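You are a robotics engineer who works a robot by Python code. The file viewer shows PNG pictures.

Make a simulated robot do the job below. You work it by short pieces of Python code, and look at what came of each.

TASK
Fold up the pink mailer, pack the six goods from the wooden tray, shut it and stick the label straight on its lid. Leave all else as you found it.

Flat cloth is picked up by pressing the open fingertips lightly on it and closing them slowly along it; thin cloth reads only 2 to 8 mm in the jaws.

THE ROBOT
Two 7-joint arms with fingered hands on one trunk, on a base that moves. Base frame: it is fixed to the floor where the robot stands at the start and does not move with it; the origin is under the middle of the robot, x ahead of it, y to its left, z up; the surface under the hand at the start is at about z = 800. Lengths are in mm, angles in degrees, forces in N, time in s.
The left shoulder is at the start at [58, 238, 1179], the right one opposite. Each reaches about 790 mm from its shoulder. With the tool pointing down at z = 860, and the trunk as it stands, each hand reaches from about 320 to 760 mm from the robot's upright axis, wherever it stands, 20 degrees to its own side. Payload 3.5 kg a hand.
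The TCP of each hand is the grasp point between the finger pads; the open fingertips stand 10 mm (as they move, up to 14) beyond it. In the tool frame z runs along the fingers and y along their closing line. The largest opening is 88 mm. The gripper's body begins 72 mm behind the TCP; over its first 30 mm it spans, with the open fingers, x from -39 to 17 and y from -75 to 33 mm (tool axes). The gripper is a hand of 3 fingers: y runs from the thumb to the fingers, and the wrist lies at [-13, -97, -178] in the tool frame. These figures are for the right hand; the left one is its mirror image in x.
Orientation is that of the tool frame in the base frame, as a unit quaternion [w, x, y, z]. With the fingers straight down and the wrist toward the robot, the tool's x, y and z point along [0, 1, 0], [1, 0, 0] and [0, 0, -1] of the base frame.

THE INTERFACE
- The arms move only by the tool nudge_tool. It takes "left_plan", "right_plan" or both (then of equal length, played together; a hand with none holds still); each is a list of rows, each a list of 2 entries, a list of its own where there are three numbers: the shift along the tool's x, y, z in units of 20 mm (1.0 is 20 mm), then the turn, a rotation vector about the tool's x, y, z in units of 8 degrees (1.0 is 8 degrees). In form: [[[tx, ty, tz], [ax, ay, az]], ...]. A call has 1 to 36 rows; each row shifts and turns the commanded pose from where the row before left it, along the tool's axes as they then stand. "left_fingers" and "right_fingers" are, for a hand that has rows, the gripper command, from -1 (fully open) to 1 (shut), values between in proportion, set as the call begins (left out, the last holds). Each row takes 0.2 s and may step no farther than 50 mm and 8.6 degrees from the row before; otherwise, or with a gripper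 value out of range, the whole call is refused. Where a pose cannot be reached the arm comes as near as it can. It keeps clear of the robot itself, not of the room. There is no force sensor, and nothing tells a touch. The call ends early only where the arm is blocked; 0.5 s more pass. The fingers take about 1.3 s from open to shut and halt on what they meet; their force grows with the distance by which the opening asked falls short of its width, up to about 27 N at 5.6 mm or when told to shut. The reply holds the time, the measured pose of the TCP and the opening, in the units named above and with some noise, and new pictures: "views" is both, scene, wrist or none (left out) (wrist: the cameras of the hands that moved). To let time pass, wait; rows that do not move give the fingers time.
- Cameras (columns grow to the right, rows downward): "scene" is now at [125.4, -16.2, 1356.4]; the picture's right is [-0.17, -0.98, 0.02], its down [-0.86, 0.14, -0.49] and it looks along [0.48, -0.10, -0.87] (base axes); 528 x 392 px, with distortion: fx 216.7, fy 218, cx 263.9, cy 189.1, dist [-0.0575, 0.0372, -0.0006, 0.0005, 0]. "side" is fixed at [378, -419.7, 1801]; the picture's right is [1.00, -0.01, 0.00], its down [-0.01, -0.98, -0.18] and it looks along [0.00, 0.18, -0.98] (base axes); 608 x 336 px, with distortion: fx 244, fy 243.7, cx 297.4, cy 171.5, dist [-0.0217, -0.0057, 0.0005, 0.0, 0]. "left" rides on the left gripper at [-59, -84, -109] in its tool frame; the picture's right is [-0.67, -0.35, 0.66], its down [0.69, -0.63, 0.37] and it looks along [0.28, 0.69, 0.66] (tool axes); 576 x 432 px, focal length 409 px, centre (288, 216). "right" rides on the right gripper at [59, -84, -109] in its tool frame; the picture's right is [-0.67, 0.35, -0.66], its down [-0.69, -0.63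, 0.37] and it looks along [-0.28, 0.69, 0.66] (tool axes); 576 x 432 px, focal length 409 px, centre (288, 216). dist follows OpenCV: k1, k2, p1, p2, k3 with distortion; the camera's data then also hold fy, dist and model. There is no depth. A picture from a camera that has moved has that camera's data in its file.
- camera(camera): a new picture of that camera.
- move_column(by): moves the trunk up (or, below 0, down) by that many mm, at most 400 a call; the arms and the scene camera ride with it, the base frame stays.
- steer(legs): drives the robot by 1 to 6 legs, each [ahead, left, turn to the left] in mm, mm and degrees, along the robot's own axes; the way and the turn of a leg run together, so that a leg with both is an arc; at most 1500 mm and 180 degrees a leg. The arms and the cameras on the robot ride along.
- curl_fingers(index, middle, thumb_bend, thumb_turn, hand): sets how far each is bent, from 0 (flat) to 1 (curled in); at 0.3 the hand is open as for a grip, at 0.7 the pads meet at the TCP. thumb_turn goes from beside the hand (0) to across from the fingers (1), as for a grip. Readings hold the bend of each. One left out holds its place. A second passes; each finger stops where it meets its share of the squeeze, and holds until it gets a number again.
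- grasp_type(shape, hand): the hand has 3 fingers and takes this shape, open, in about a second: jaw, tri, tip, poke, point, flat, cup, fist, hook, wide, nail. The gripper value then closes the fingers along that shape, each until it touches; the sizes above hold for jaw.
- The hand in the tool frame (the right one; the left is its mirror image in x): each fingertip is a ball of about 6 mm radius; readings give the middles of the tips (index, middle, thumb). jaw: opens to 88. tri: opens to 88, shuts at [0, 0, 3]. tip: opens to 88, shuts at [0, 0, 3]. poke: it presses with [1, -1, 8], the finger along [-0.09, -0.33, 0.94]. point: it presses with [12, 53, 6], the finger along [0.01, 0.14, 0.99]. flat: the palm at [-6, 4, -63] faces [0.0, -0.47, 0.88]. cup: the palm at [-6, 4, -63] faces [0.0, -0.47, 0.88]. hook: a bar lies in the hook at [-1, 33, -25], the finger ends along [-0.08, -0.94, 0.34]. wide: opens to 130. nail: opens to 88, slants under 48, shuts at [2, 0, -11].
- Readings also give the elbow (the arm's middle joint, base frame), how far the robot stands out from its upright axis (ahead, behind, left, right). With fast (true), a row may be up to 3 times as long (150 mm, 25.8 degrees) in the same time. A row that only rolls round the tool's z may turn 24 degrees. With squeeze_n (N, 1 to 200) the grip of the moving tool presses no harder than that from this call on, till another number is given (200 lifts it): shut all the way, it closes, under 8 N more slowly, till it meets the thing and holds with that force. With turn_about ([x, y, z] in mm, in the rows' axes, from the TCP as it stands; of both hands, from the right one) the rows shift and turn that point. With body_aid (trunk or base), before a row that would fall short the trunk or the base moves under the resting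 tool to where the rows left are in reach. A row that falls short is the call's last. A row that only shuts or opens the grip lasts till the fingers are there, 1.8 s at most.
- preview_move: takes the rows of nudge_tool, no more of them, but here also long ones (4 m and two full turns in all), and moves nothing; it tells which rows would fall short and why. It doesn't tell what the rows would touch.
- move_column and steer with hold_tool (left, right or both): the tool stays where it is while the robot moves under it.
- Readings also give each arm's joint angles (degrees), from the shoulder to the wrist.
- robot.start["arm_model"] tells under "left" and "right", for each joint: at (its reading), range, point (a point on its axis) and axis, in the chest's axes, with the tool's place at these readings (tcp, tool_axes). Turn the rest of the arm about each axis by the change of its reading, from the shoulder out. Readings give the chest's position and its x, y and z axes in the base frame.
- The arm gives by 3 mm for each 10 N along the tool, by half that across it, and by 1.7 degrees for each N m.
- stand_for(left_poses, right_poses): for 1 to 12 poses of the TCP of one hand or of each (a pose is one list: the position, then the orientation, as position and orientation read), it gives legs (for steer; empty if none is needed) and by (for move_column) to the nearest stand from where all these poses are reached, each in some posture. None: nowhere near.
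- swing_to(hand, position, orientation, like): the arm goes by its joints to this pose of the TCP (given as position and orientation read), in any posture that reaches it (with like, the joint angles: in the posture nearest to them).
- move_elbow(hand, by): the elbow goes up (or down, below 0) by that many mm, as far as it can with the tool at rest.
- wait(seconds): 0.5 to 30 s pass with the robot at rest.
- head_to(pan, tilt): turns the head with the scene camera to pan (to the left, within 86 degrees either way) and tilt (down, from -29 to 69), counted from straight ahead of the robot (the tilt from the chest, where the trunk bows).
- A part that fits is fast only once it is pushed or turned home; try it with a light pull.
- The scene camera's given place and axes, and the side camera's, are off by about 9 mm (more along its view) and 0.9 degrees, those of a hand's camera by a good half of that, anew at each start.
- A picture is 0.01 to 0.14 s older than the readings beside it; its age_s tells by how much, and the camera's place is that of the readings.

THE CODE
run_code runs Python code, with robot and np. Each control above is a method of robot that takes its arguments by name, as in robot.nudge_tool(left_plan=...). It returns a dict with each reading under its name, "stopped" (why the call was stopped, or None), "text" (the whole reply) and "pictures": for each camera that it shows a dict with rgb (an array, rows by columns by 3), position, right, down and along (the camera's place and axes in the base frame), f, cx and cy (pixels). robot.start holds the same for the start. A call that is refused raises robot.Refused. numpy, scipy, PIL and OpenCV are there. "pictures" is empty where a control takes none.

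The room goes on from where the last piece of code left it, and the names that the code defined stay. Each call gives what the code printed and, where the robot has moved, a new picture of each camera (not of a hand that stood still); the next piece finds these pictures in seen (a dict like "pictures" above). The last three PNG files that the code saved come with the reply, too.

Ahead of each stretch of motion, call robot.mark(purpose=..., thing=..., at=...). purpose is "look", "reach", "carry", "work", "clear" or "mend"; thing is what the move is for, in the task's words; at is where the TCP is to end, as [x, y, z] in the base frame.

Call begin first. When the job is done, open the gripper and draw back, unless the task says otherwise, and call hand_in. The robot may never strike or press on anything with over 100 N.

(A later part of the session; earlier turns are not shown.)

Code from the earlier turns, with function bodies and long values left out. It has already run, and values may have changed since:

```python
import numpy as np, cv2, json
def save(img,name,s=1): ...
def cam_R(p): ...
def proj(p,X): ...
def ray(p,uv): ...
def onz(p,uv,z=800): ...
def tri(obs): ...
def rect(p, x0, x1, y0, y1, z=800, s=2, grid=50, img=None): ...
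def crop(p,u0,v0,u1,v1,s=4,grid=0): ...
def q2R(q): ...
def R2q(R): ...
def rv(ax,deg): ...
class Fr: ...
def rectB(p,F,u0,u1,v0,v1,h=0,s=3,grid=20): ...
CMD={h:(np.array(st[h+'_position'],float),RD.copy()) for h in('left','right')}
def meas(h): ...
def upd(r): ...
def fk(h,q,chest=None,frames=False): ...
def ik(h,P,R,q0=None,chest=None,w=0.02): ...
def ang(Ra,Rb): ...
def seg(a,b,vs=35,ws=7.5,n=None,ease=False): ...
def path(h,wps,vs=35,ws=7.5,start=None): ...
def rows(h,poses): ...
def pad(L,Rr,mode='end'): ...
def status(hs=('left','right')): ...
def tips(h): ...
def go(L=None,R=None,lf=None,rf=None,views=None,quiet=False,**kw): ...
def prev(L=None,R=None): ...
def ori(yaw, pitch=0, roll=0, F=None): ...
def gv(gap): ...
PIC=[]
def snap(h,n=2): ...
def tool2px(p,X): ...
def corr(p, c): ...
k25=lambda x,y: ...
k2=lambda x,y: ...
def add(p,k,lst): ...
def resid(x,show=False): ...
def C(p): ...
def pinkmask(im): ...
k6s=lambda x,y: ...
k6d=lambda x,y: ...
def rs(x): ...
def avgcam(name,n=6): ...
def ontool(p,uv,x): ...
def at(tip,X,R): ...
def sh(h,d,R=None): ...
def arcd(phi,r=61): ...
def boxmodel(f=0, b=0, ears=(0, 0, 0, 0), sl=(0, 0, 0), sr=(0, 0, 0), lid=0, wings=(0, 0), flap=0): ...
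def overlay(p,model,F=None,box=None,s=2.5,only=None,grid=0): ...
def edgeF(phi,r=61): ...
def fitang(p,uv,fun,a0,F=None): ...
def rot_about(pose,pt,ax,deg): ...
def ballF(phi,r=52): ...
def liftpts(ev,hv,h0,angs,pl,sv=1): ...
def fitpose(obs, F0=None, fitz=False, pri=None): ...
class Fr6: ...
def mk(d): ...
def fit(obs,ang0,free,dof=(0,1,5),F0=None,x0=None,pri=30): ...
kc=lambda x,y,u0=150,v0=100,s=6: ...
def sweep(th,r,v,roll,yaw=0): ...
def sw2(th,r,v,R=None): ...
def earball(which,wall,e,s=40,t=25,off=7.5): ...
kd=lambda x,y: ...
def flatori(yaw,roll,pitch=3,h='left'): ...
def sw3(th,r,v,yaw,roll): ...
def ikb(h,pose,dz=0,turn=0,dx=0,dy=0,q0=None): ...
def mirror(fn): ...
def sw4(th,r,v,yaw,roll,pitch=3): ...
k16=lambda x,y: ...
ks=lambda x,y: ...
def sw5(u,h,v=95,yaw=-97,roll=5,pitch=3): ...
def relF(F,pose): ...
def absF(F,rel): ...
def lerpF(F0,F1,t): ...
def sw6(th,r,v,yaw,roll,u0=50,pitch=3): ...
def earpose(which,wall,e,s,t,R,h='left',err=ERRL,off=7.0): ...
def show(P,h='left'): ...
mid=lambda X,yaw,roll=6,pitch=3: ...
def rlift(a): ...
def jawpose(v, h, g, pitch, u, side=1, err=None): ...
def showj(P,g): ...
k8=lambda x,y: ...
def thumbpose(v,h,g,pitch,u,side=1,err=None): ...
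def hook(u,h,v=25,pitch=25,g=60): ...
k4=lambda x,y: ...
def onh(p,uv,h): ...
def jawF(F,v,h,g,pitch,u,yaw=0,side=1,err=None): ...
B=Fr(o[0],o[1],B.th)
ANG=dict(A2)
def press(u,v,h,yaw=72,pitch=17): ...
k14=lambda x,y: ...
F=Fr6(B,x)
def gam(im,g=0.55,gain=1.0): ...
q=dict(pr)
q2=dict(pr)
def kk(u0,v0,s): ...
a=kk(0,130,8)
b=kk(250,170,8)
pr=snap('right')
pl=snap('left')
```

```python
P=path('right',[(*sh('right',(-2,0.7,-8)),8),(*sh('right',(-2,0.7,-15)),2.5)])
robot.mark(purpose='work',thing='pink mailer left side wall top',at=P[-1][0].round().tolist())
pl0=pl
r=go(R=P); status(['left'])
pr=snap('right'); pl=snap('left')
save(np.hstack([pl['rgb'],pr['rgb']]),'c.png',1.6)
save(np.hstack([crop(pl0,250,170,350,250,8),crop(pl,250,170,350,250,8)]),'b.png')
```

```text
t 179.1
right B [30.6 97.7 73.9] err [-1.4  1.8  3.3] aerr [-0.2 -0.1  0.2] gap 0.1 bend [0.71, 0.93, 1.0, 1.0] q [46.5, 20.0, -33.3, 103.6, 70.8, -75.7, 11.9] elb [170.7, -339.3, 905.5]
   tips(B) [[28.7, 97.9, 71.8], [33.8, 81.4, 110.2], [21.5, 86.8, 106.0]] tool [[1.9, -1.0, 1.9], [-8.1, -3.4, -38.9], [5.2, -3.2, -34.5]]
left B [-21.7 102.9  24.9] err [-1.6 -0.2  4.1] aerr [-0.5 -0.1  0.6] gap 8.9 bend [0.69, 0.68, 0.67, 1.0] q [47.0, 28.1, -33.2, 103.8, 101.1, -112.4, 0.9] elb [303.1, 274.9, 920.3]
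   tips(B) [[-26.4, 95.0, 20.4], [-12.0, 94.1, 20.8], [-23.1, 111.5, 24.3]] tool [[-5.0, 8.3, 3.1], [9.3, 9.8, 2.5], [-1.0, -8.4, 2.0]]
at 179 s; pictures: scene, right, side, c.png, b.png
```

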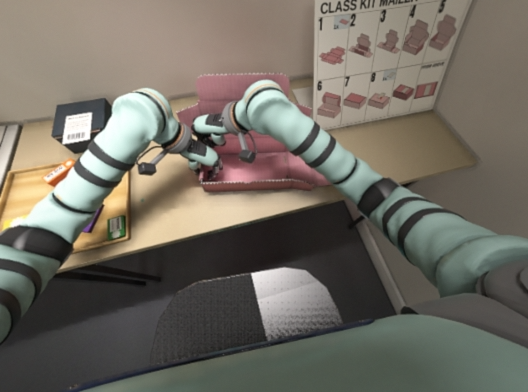

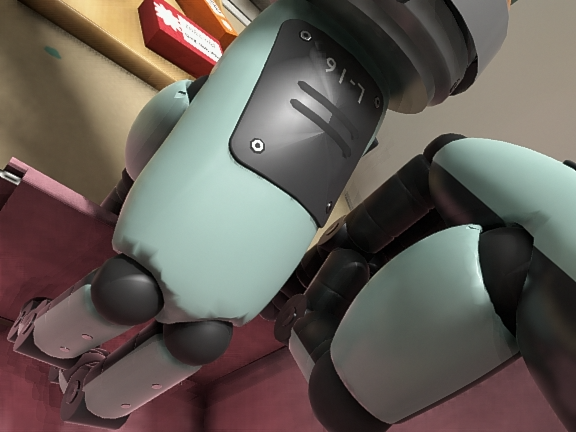

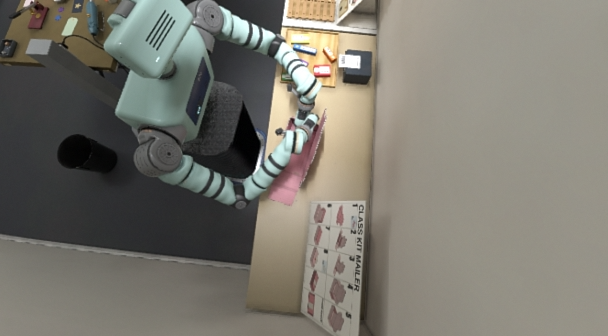

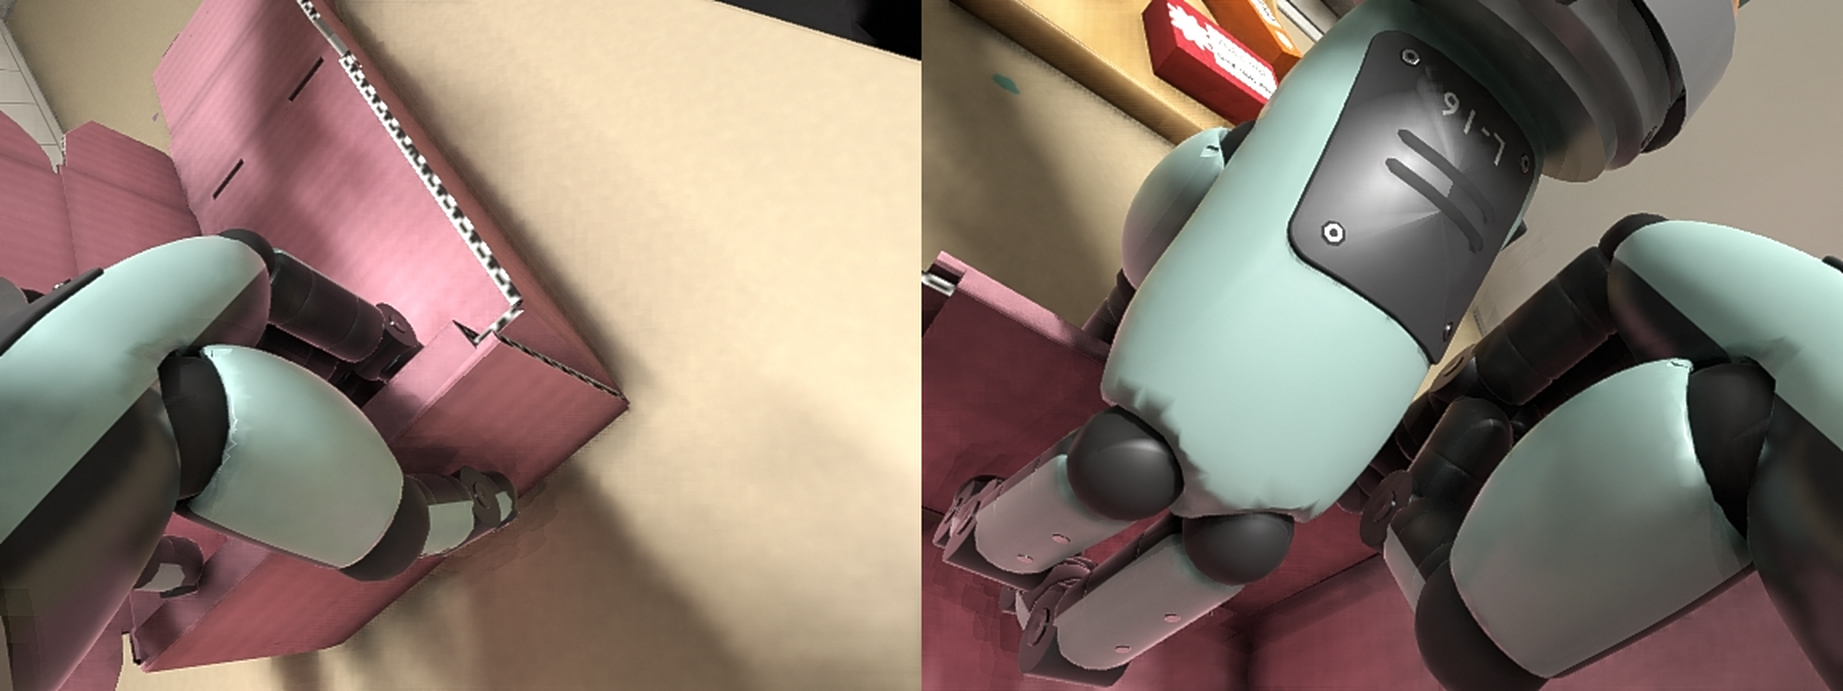

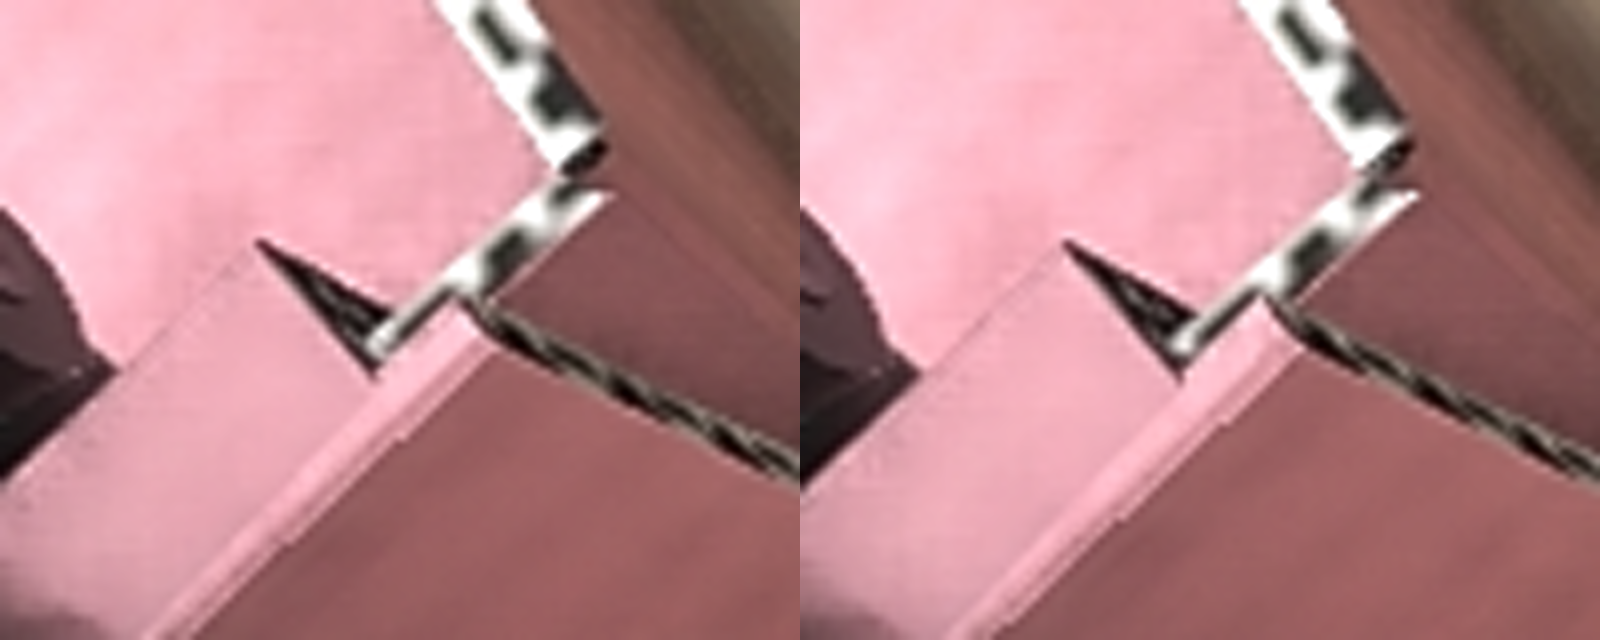

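```python
pl0=pl
robot.mark(purpose='work',thing='pink mailer left inner wall',at=CMD['left'][0].round().tolist())
r=go(L=[CMD['left']]*3,lf=gv(13)); status(['right'])
pr=snap('right'); pl=snap('left')
save(np.hstack([pl['rgb'],pr['rgb']]),'c.png',1.6)
save(np.hstack([crop(pl0,250,170,350,250,8),crop(pl,250,170,350,250,8)]),'b.png')
```

```text
t 181.2
left B [-21.4 103.1  23.5] err [-1.2  0.   2.7] aerr [-0.2 -0.1  0.6] gap 15.0 bend [0.66, 0.66, 0.64, 1.0] q [46.7, 28.1, -33.2, 103.8, 100.9, -112.3, 0.6] elb [297.3, 275.6, 919.4]
   tips(B) [[-25.8, 93.0, 18.9], [-11.8, 92.5, 20.1], [-21.1, 114.0, 22.8]] tool [[-4.9, 10.6, 2.8], [9.1, 11.5, 1.4], [0.8, -10.6, 2.6]]
right B [30.2 97.4 73.5] err [-1.7  1.6  2.9] aerr [-0.2 -0.1  0.2] gap 0.1 bend [0.71, 0.93, 1.0, 1.0] q [46.4, 20.0, -33.4, 103.7, 70.8, -75.7, 12.0] elb [170.7, -339.3, 905.5]
   tips(B) [[28.3, 97.6, 71.4], [33.4, 81.1, 109.8], [21.2, 86.6, 105.6]] tool [[1.9, -1.0, 1.9], [-8.1, -3.4, -38.9], [5.2, -3.2, -34.5]]
at 181 s; pictures: scene, left, side, c.png, b.png
```

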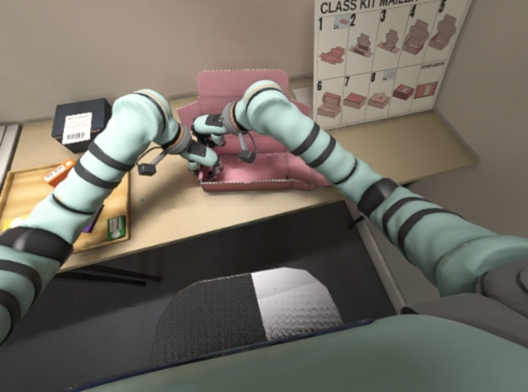

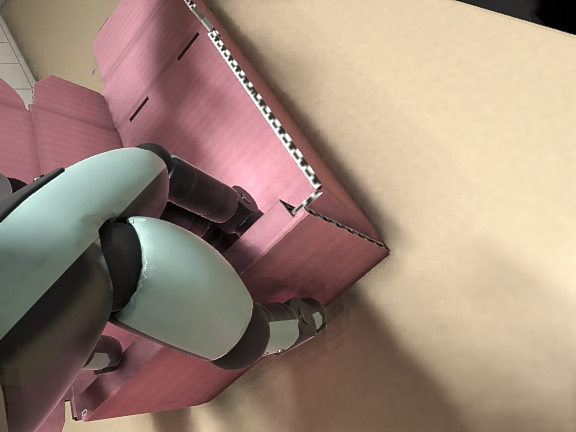

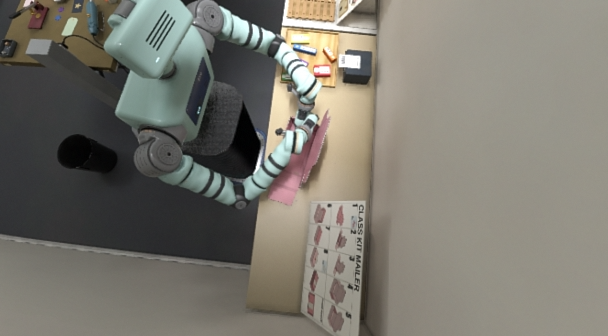

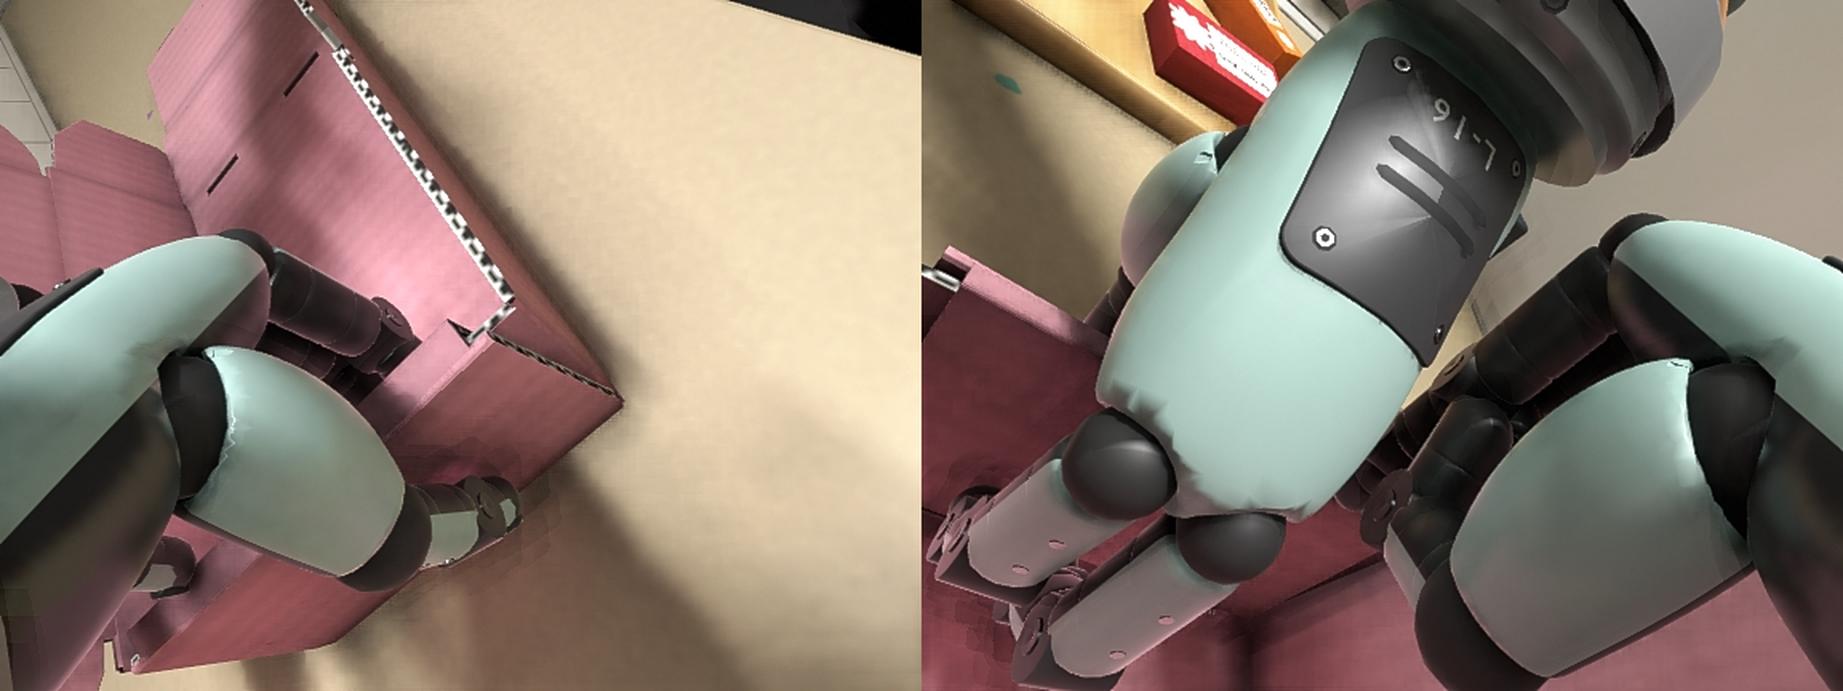

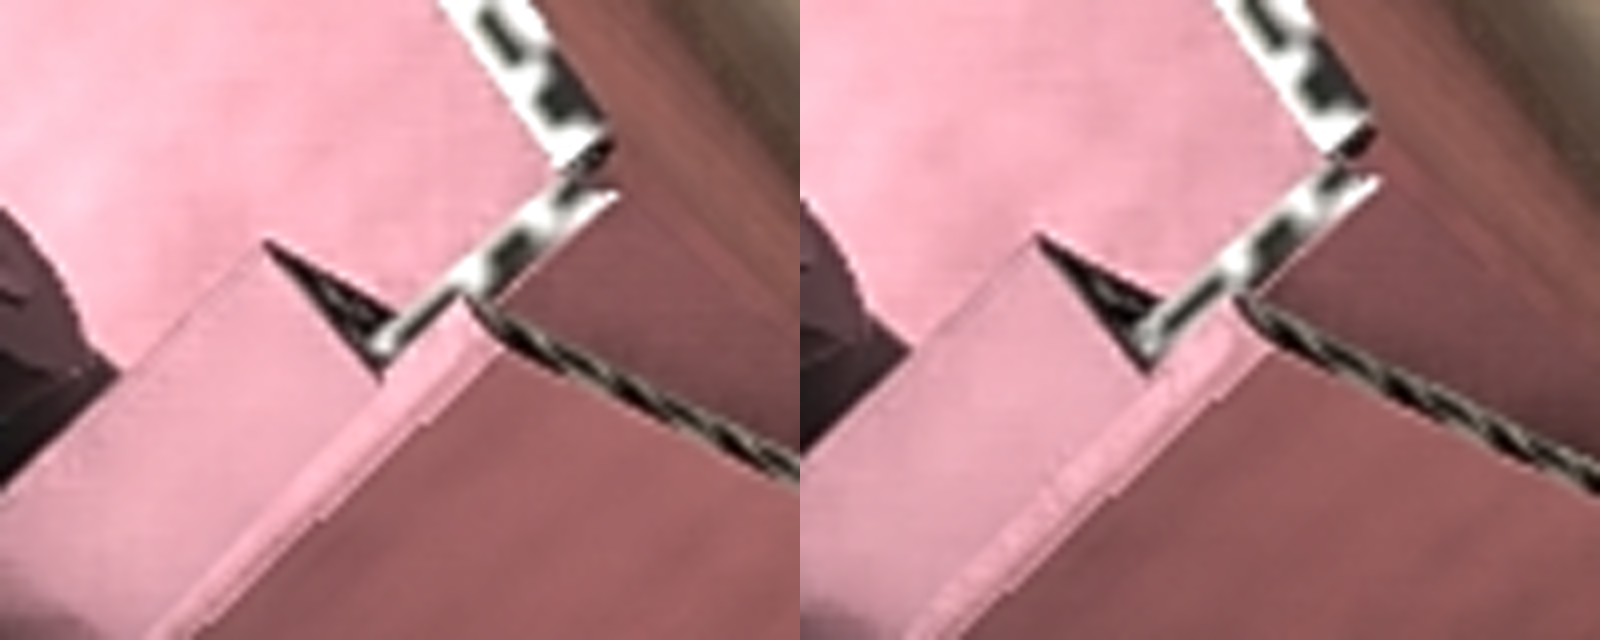

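```python
prs=[p for p in PIC if p['hand']=='right'][-2:]
pr=snap('right',8)
out=[]
for p in (prs[0],pr):
    out.append(crop(gam(p['rgb'],0.8,2.0),0,290,260,432,4))
save(np.vstack(out),'a.png')
q=dict(pr); q['rgb']=gam(pr['rgb'],0.8,2.0)
save(overlay(q,mk(ANG),F,(0,140,300,432),4,only=['floor','innerL','slot']),'b.png')
```

```text
at 181 s; pictures: a.png, b.png
```

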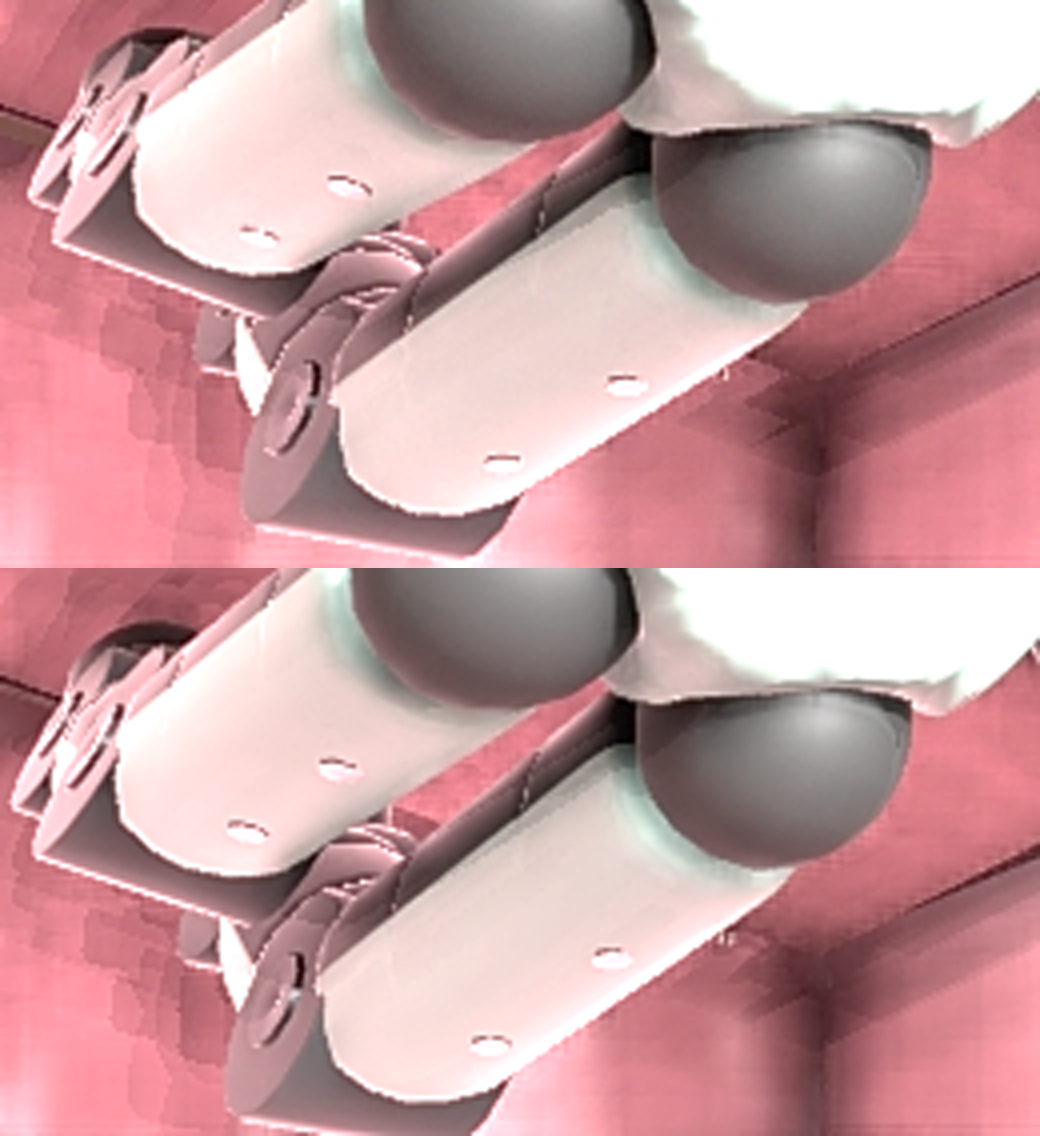

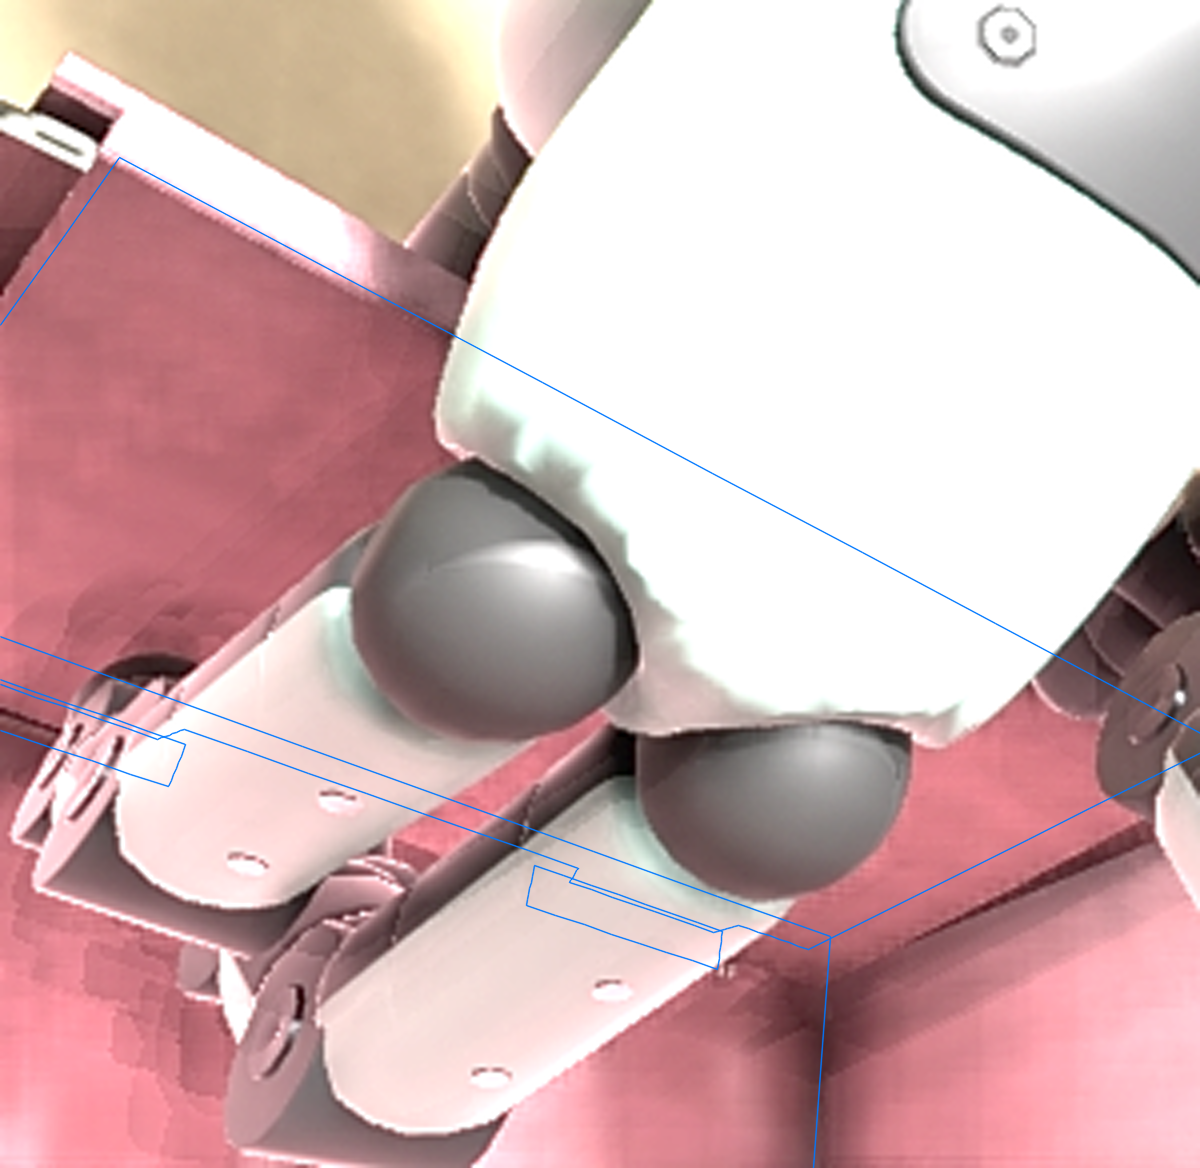

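```python
pr0=pr; pl0=pl
robot.mark(purpose='clear',thing='pink mailer left inner wall',at=CMD['left'][0].round().tolist())
r=go(L=[CMD['left']]*2,lf=gv(24)); status(['right'])
pr=snap('right',6); pl=snap('left')
save(np.hstack([pl['rgb'],pr['rgb']]),'c.png',1.6)
save(np.vstack([crop(gam(p['rgb'],0.8,2.0),0,290,260,432,4) for p in(pr0,pr)]),'a.png')
```

```text
t 182.5
left B [-21.5 103.2  23.7] err [-1.3  0.1  2.9] aerr [-0.2 -0.1  0.6] gap 24.7 bend [0.59, 0.59, 0.59, 1.0] q [46.8, 28.1, -33.2, 103.8, 101.0, -112.3, 0.6] elb [297.3, 275.6, 919.4]
   tips(B) [[-25.9, 85.6, 18.1], [-10.4, 85.7, 18.2], [-21.8, 121.7, 23.9]] tool [[-5.2, 18.1, 2.5], [10.3, 18.7, 2.3], [0.6, -18.3, 3.0]]
right B [30.7 98.  73.9] err [-1.3  2.2  3.3] aerr [-0.2 -0.1  0.2] gap 0.1 bend [0.7, 0.93, 1.0, 1.0] q [46.4, 20.0, -33.4, 103.7, 70.8, -75.7, 11.9] elb [173.5, -337.4, 903.8]
   tips(B) [[29.5, 101.7, 71.0], [33.8, 81.7, 110.2], [22.0, 89.0, 106.2]] tool [[2.3, 2.2, 3.7], [-8.1, -3.4, -38.9], [5.4, -1.4, -34.2]]
at 183 s; pictures: scene, left, side, c.png, a.png
```

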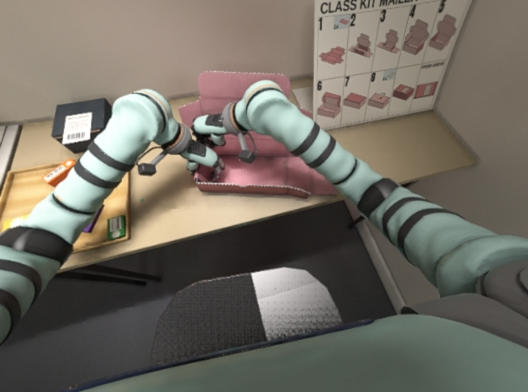

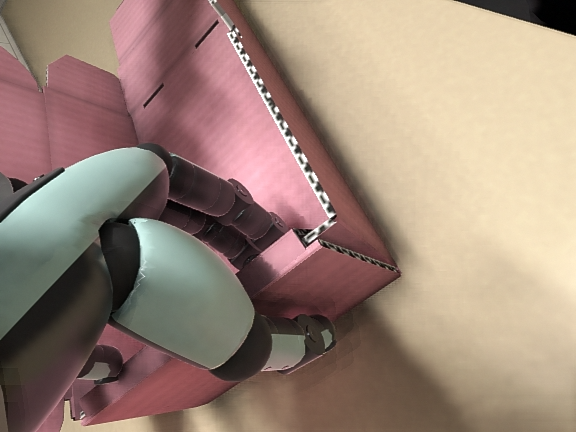

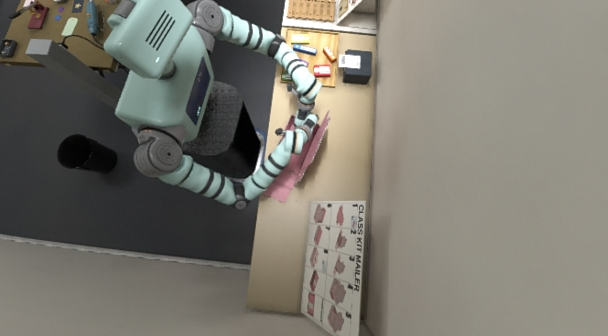

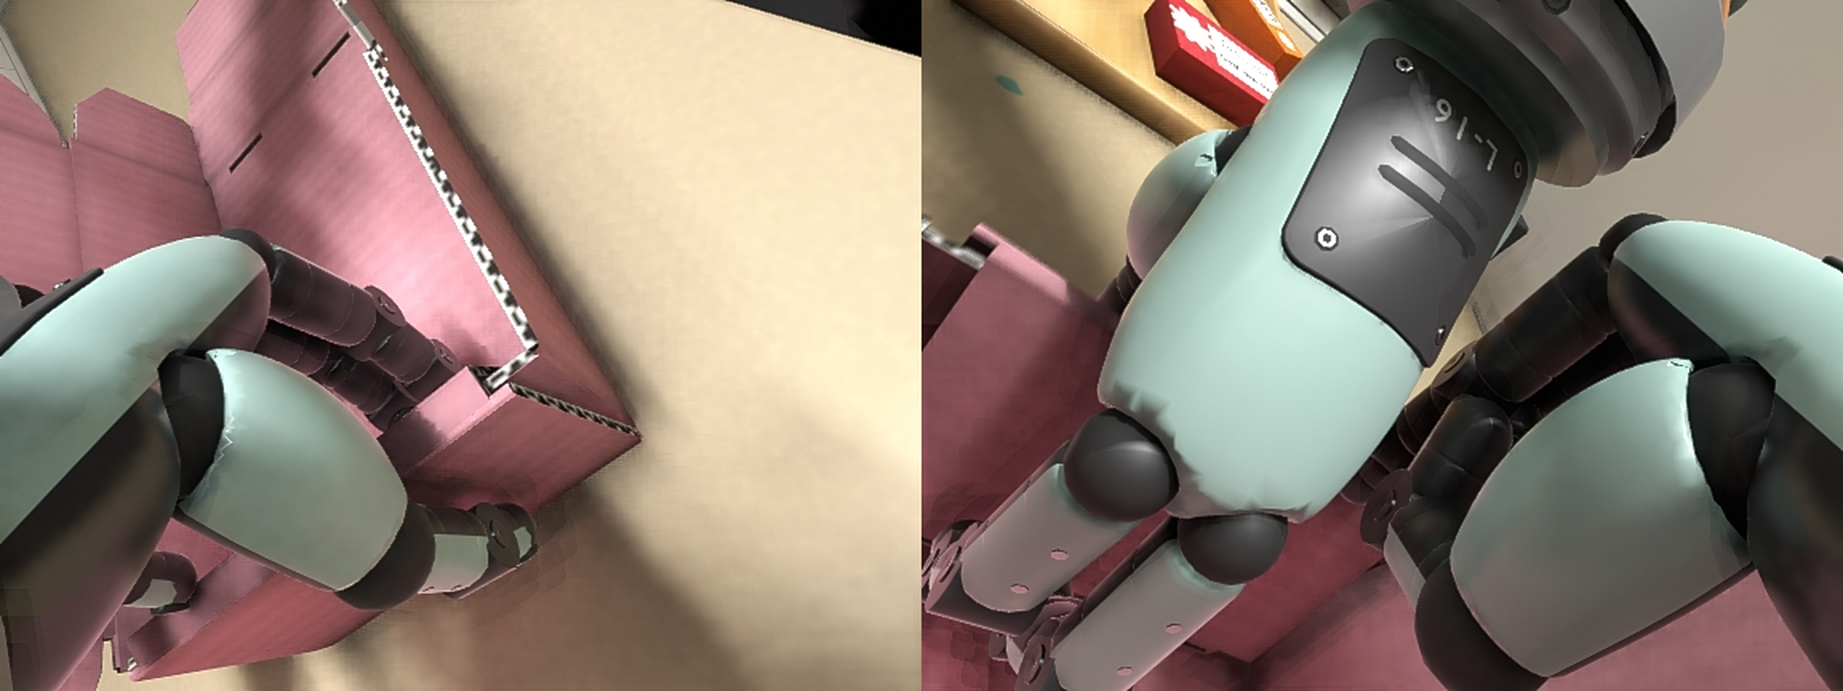

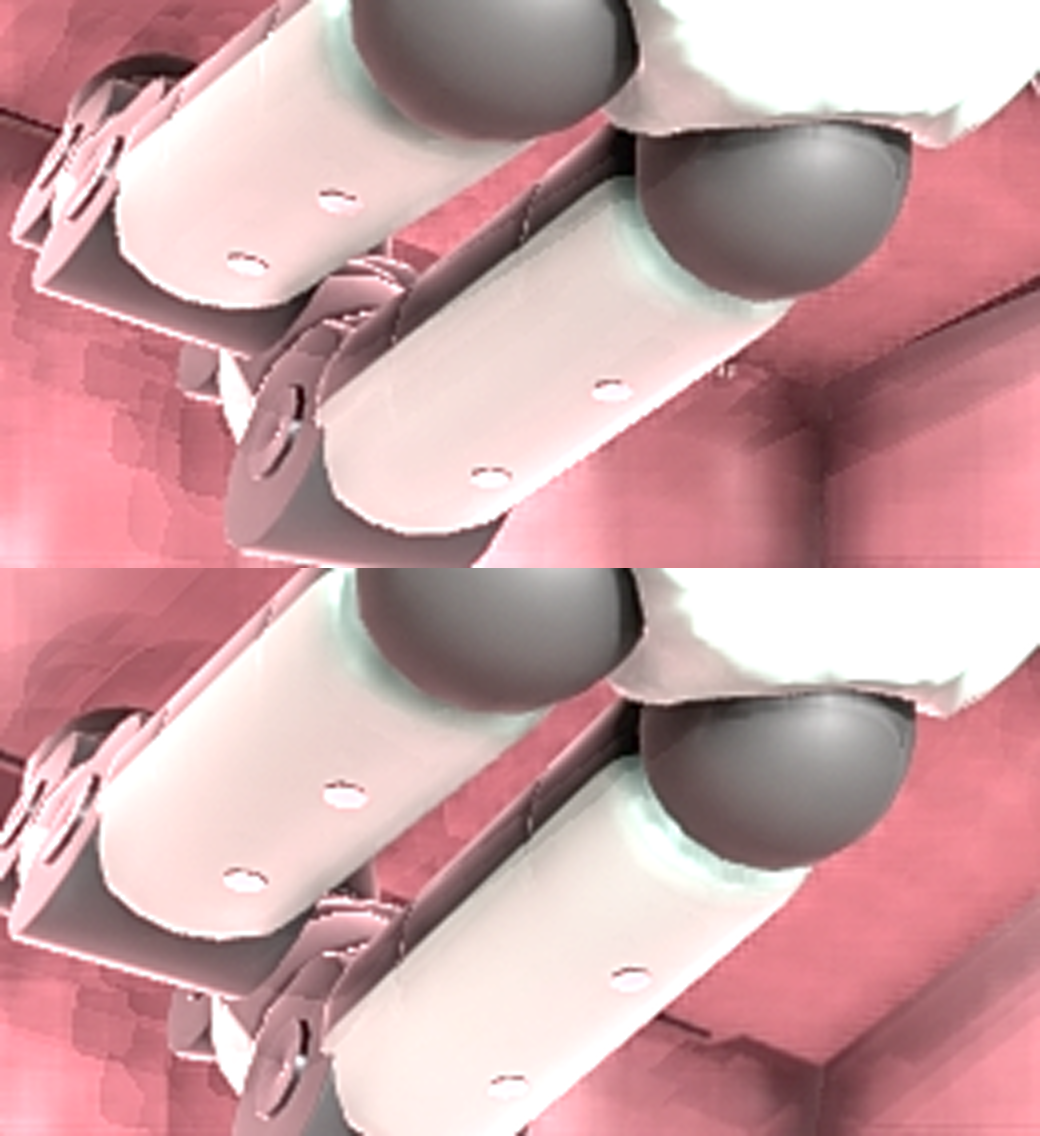

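```python
pl=snap('left',6)
save(crop(gam(pr['rgb'],0.9,1.1),0,120,100,200,10,grid=10),'a.png')
save(crop(pl,270,190,370,270,10,grid=10),'b.png')
save(crop(gam(pr['rgb'],0.8,2.2),140,360,260,432,9,grid=10),'c.png')
```

```text
at 183 s; pictures: a.png, b.png, c.png
```

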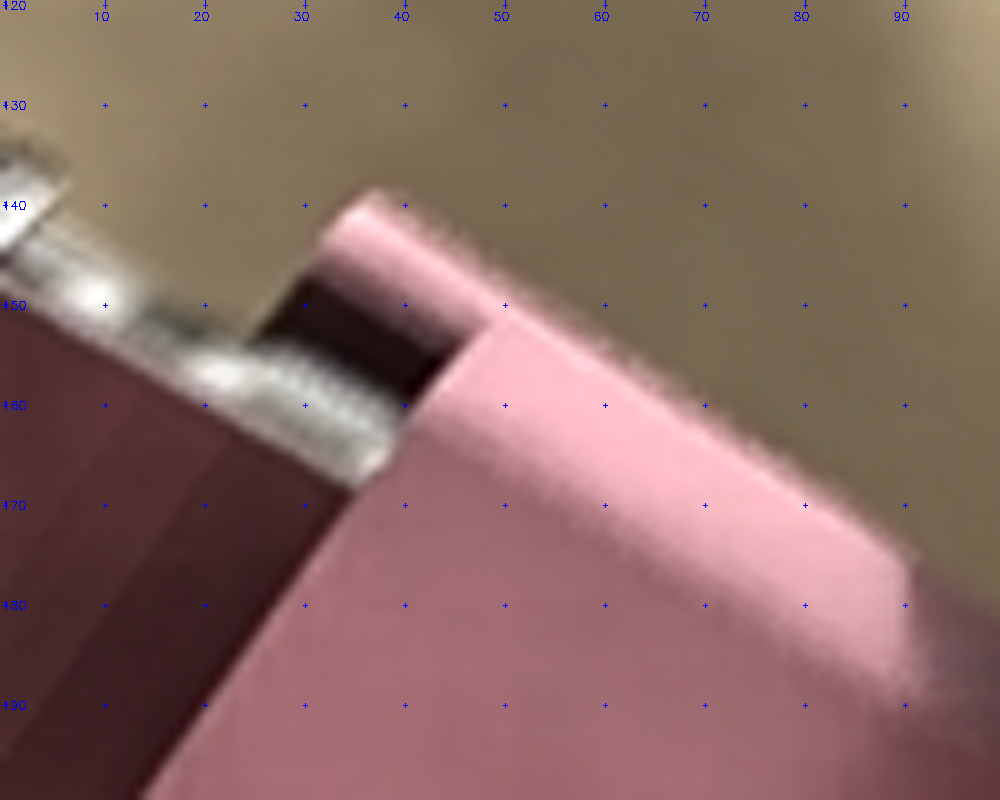

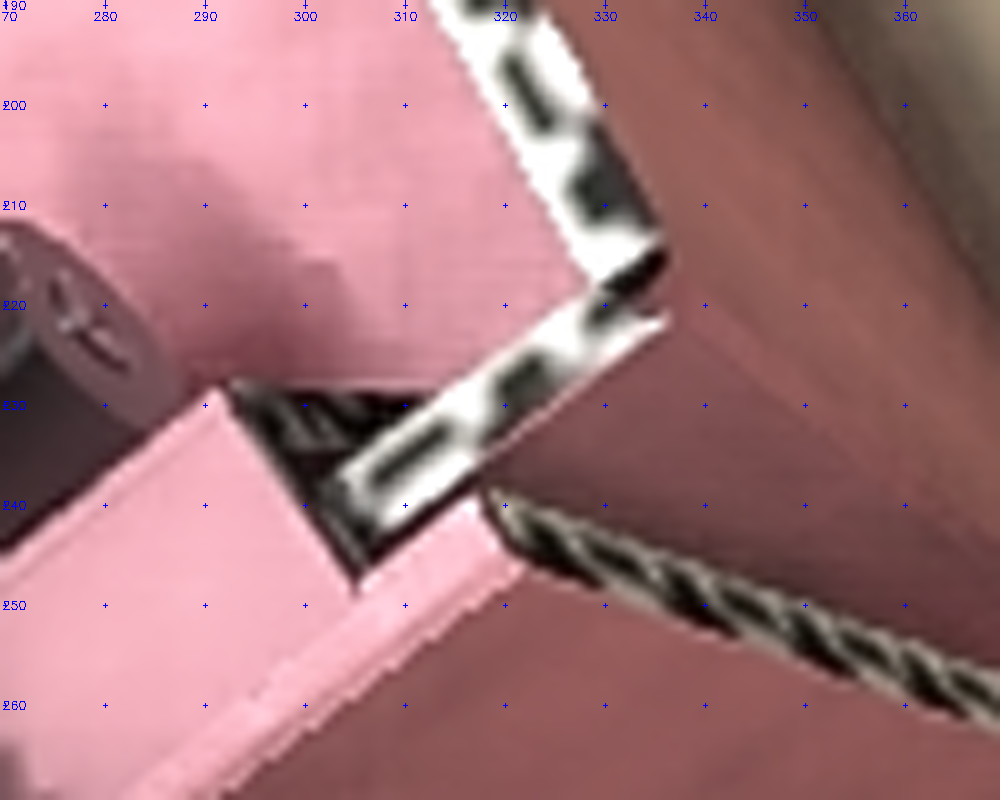

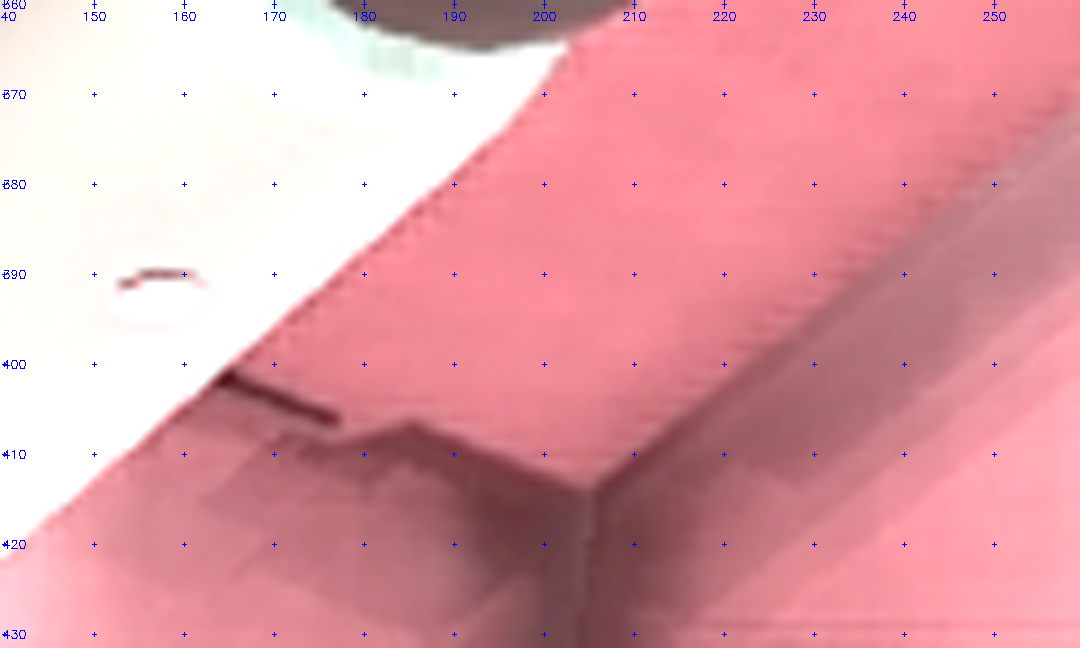

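```python
for nm,ur,ul in[('inner corner',(41,161),(291,228)),('outer end',(48.5,151.5),(305,248.5)),('outer top front',(34.5,140.5),(318,241.5)),('wall top corner',(6,138),(335.5,214))]:
    X=tri([(C(pr),ur),(C(pl),ul)]); print(nm,B.inv(X[0]).round(1),X[1])
obs=[(pl,k16(641,437),'floor',3),(pl,k16(536,346),'front',1),(pl,(318,241.5),'outerL',2),(pl,k16(137,680),'outerL',1),(pl,k16(339,648),'floor',0),
(pl,k16(314,76),'slot-1-1',(0,3)),(pl,k16(348,34),'slot-1-1',(1,2)),(pl,k16(261,135),'slot1-1',(0,3)),(pl,k16(231,170),'slot1-1',(1,2)),(pl,(292,229),'stripL',2),(pr,(41,161),'stripL',2),(pr,(34.5,140.5),'outerL',2),(pr,(205,414),'innerL',1),(pr,(185,407),'innerL',2),(pr,(177,409),'innerL',3)]
x,d=fit(obs,ANG,['f','l1','l2','l3'],dof=(0,1,2,3,4,5))
F=Fr6(B,x); m=mk(d)
print({k:m[k].round(1).tolist() for k in('stripL',)},m['innerL'][:4].round(1))
# ear top line by two planes
def plane(p,a,b):
    q=C(p); n=np.cross(ray(q,a)[0],ray(q,b)[0]); n/=np.linalg.norm(n); return n,n@np.array(q['position'])
def line2(p1,a1,b1,p2,a2,b2,F,us):
    n1,d1=plane(p1,a1,b1); n2,d2=plane(p2,a2,b2); eu=F.R[:,0]; o=F.p((0,0,0))
    return [F.inv(np.linalg.solve(np.array([n1,n2,eu]),[d1,d2,eu@o+u])).round(1).tolist() for u in us]
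print('ear top inner edge',line2(pr,(0,147.5),(34,168),pl,(327,218.5),(303,236),F,[-62,-52]))
print('ear top outer edge',line2(pr,(8,142),(39,160),pl,(336,221.5),(308,242.5),F,[-62,-52]))
print('strip inner edge',line2(pr,(41,161.5),(88,190),pl,(291,228),(270,244.5),F,[-52,-40]))
print('strip end',[F.inv(tri([(C(pr),a),(C(pl),b)])[0]).round(1) for a,b in(((41,161),(291,228)),((48.5,151.5),(305,248.5)))])
save(overlay(pl,m,F,None,2),'a.png'); q=dict(pr); q['rgb']=gam(pr['rgb'],0.8,1.6); save(overlay(q,m,F,(0,110,330,432),3.5,only=['floor','innerL','slot','eFL','eBL','stripL']),'b.png')
```

```text
inner corner [-51.8 108.6  63.4] [array([0.8, 0.2]), array([ 0.5, -0.4])]
outer end [-51.4 115.3  61.6] [array([0.4, 0.1]), array([ 0.3, -0.3])]
outer top front [-55.6 116.3  61.5] [array([0.6, 0.2]), array([ 0.4, -0.4])]
wall top corner [-62.2 112.8  59.9] [array([-4.3, -1.5]), array([-2.6,  2.7])]
pose [-6.5  3.6 -1.5 -0.2 -0.4 -4.3] {'f': 83.0, 'l1': 89.0, 'l2': 68.6, 'l3': 94.7} res [0.3 0.4 0.7 1.9 2.  0.6 0.5 0.6 1.1 1.4 2.  0.5 1.5 1.1 0.7]
{'stripL': [[52.5, 108.3, 63.4], [52.5, 102.7, 65.7], [-52.5, 102.7, 65.7], [-52.5, 108.3, 63.4]]} [[ 52.  103.1  65.9]
 [ 49.6  85.2   9.7]
 [ 40.   85.2   9.7]
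 [ 39.   84.3   6.8]]
ear top inner edge [[-62.0, 102.8, 60.3], [-52.0, 102.6, 60.7]]
ear top outer edge [[-62.0, 105.5, 60.8], [-52.0, 105.6, 61.3]]
strip inner edge [[-52.0, 101.1, 65.4], [-40.0, 101.1, 65.8]]
strip end [array([-52.6, 101.1,  65.6]), array([-52.7, 107.8,  63.8])]
at 183 s; pictures: a.png, b.png
```

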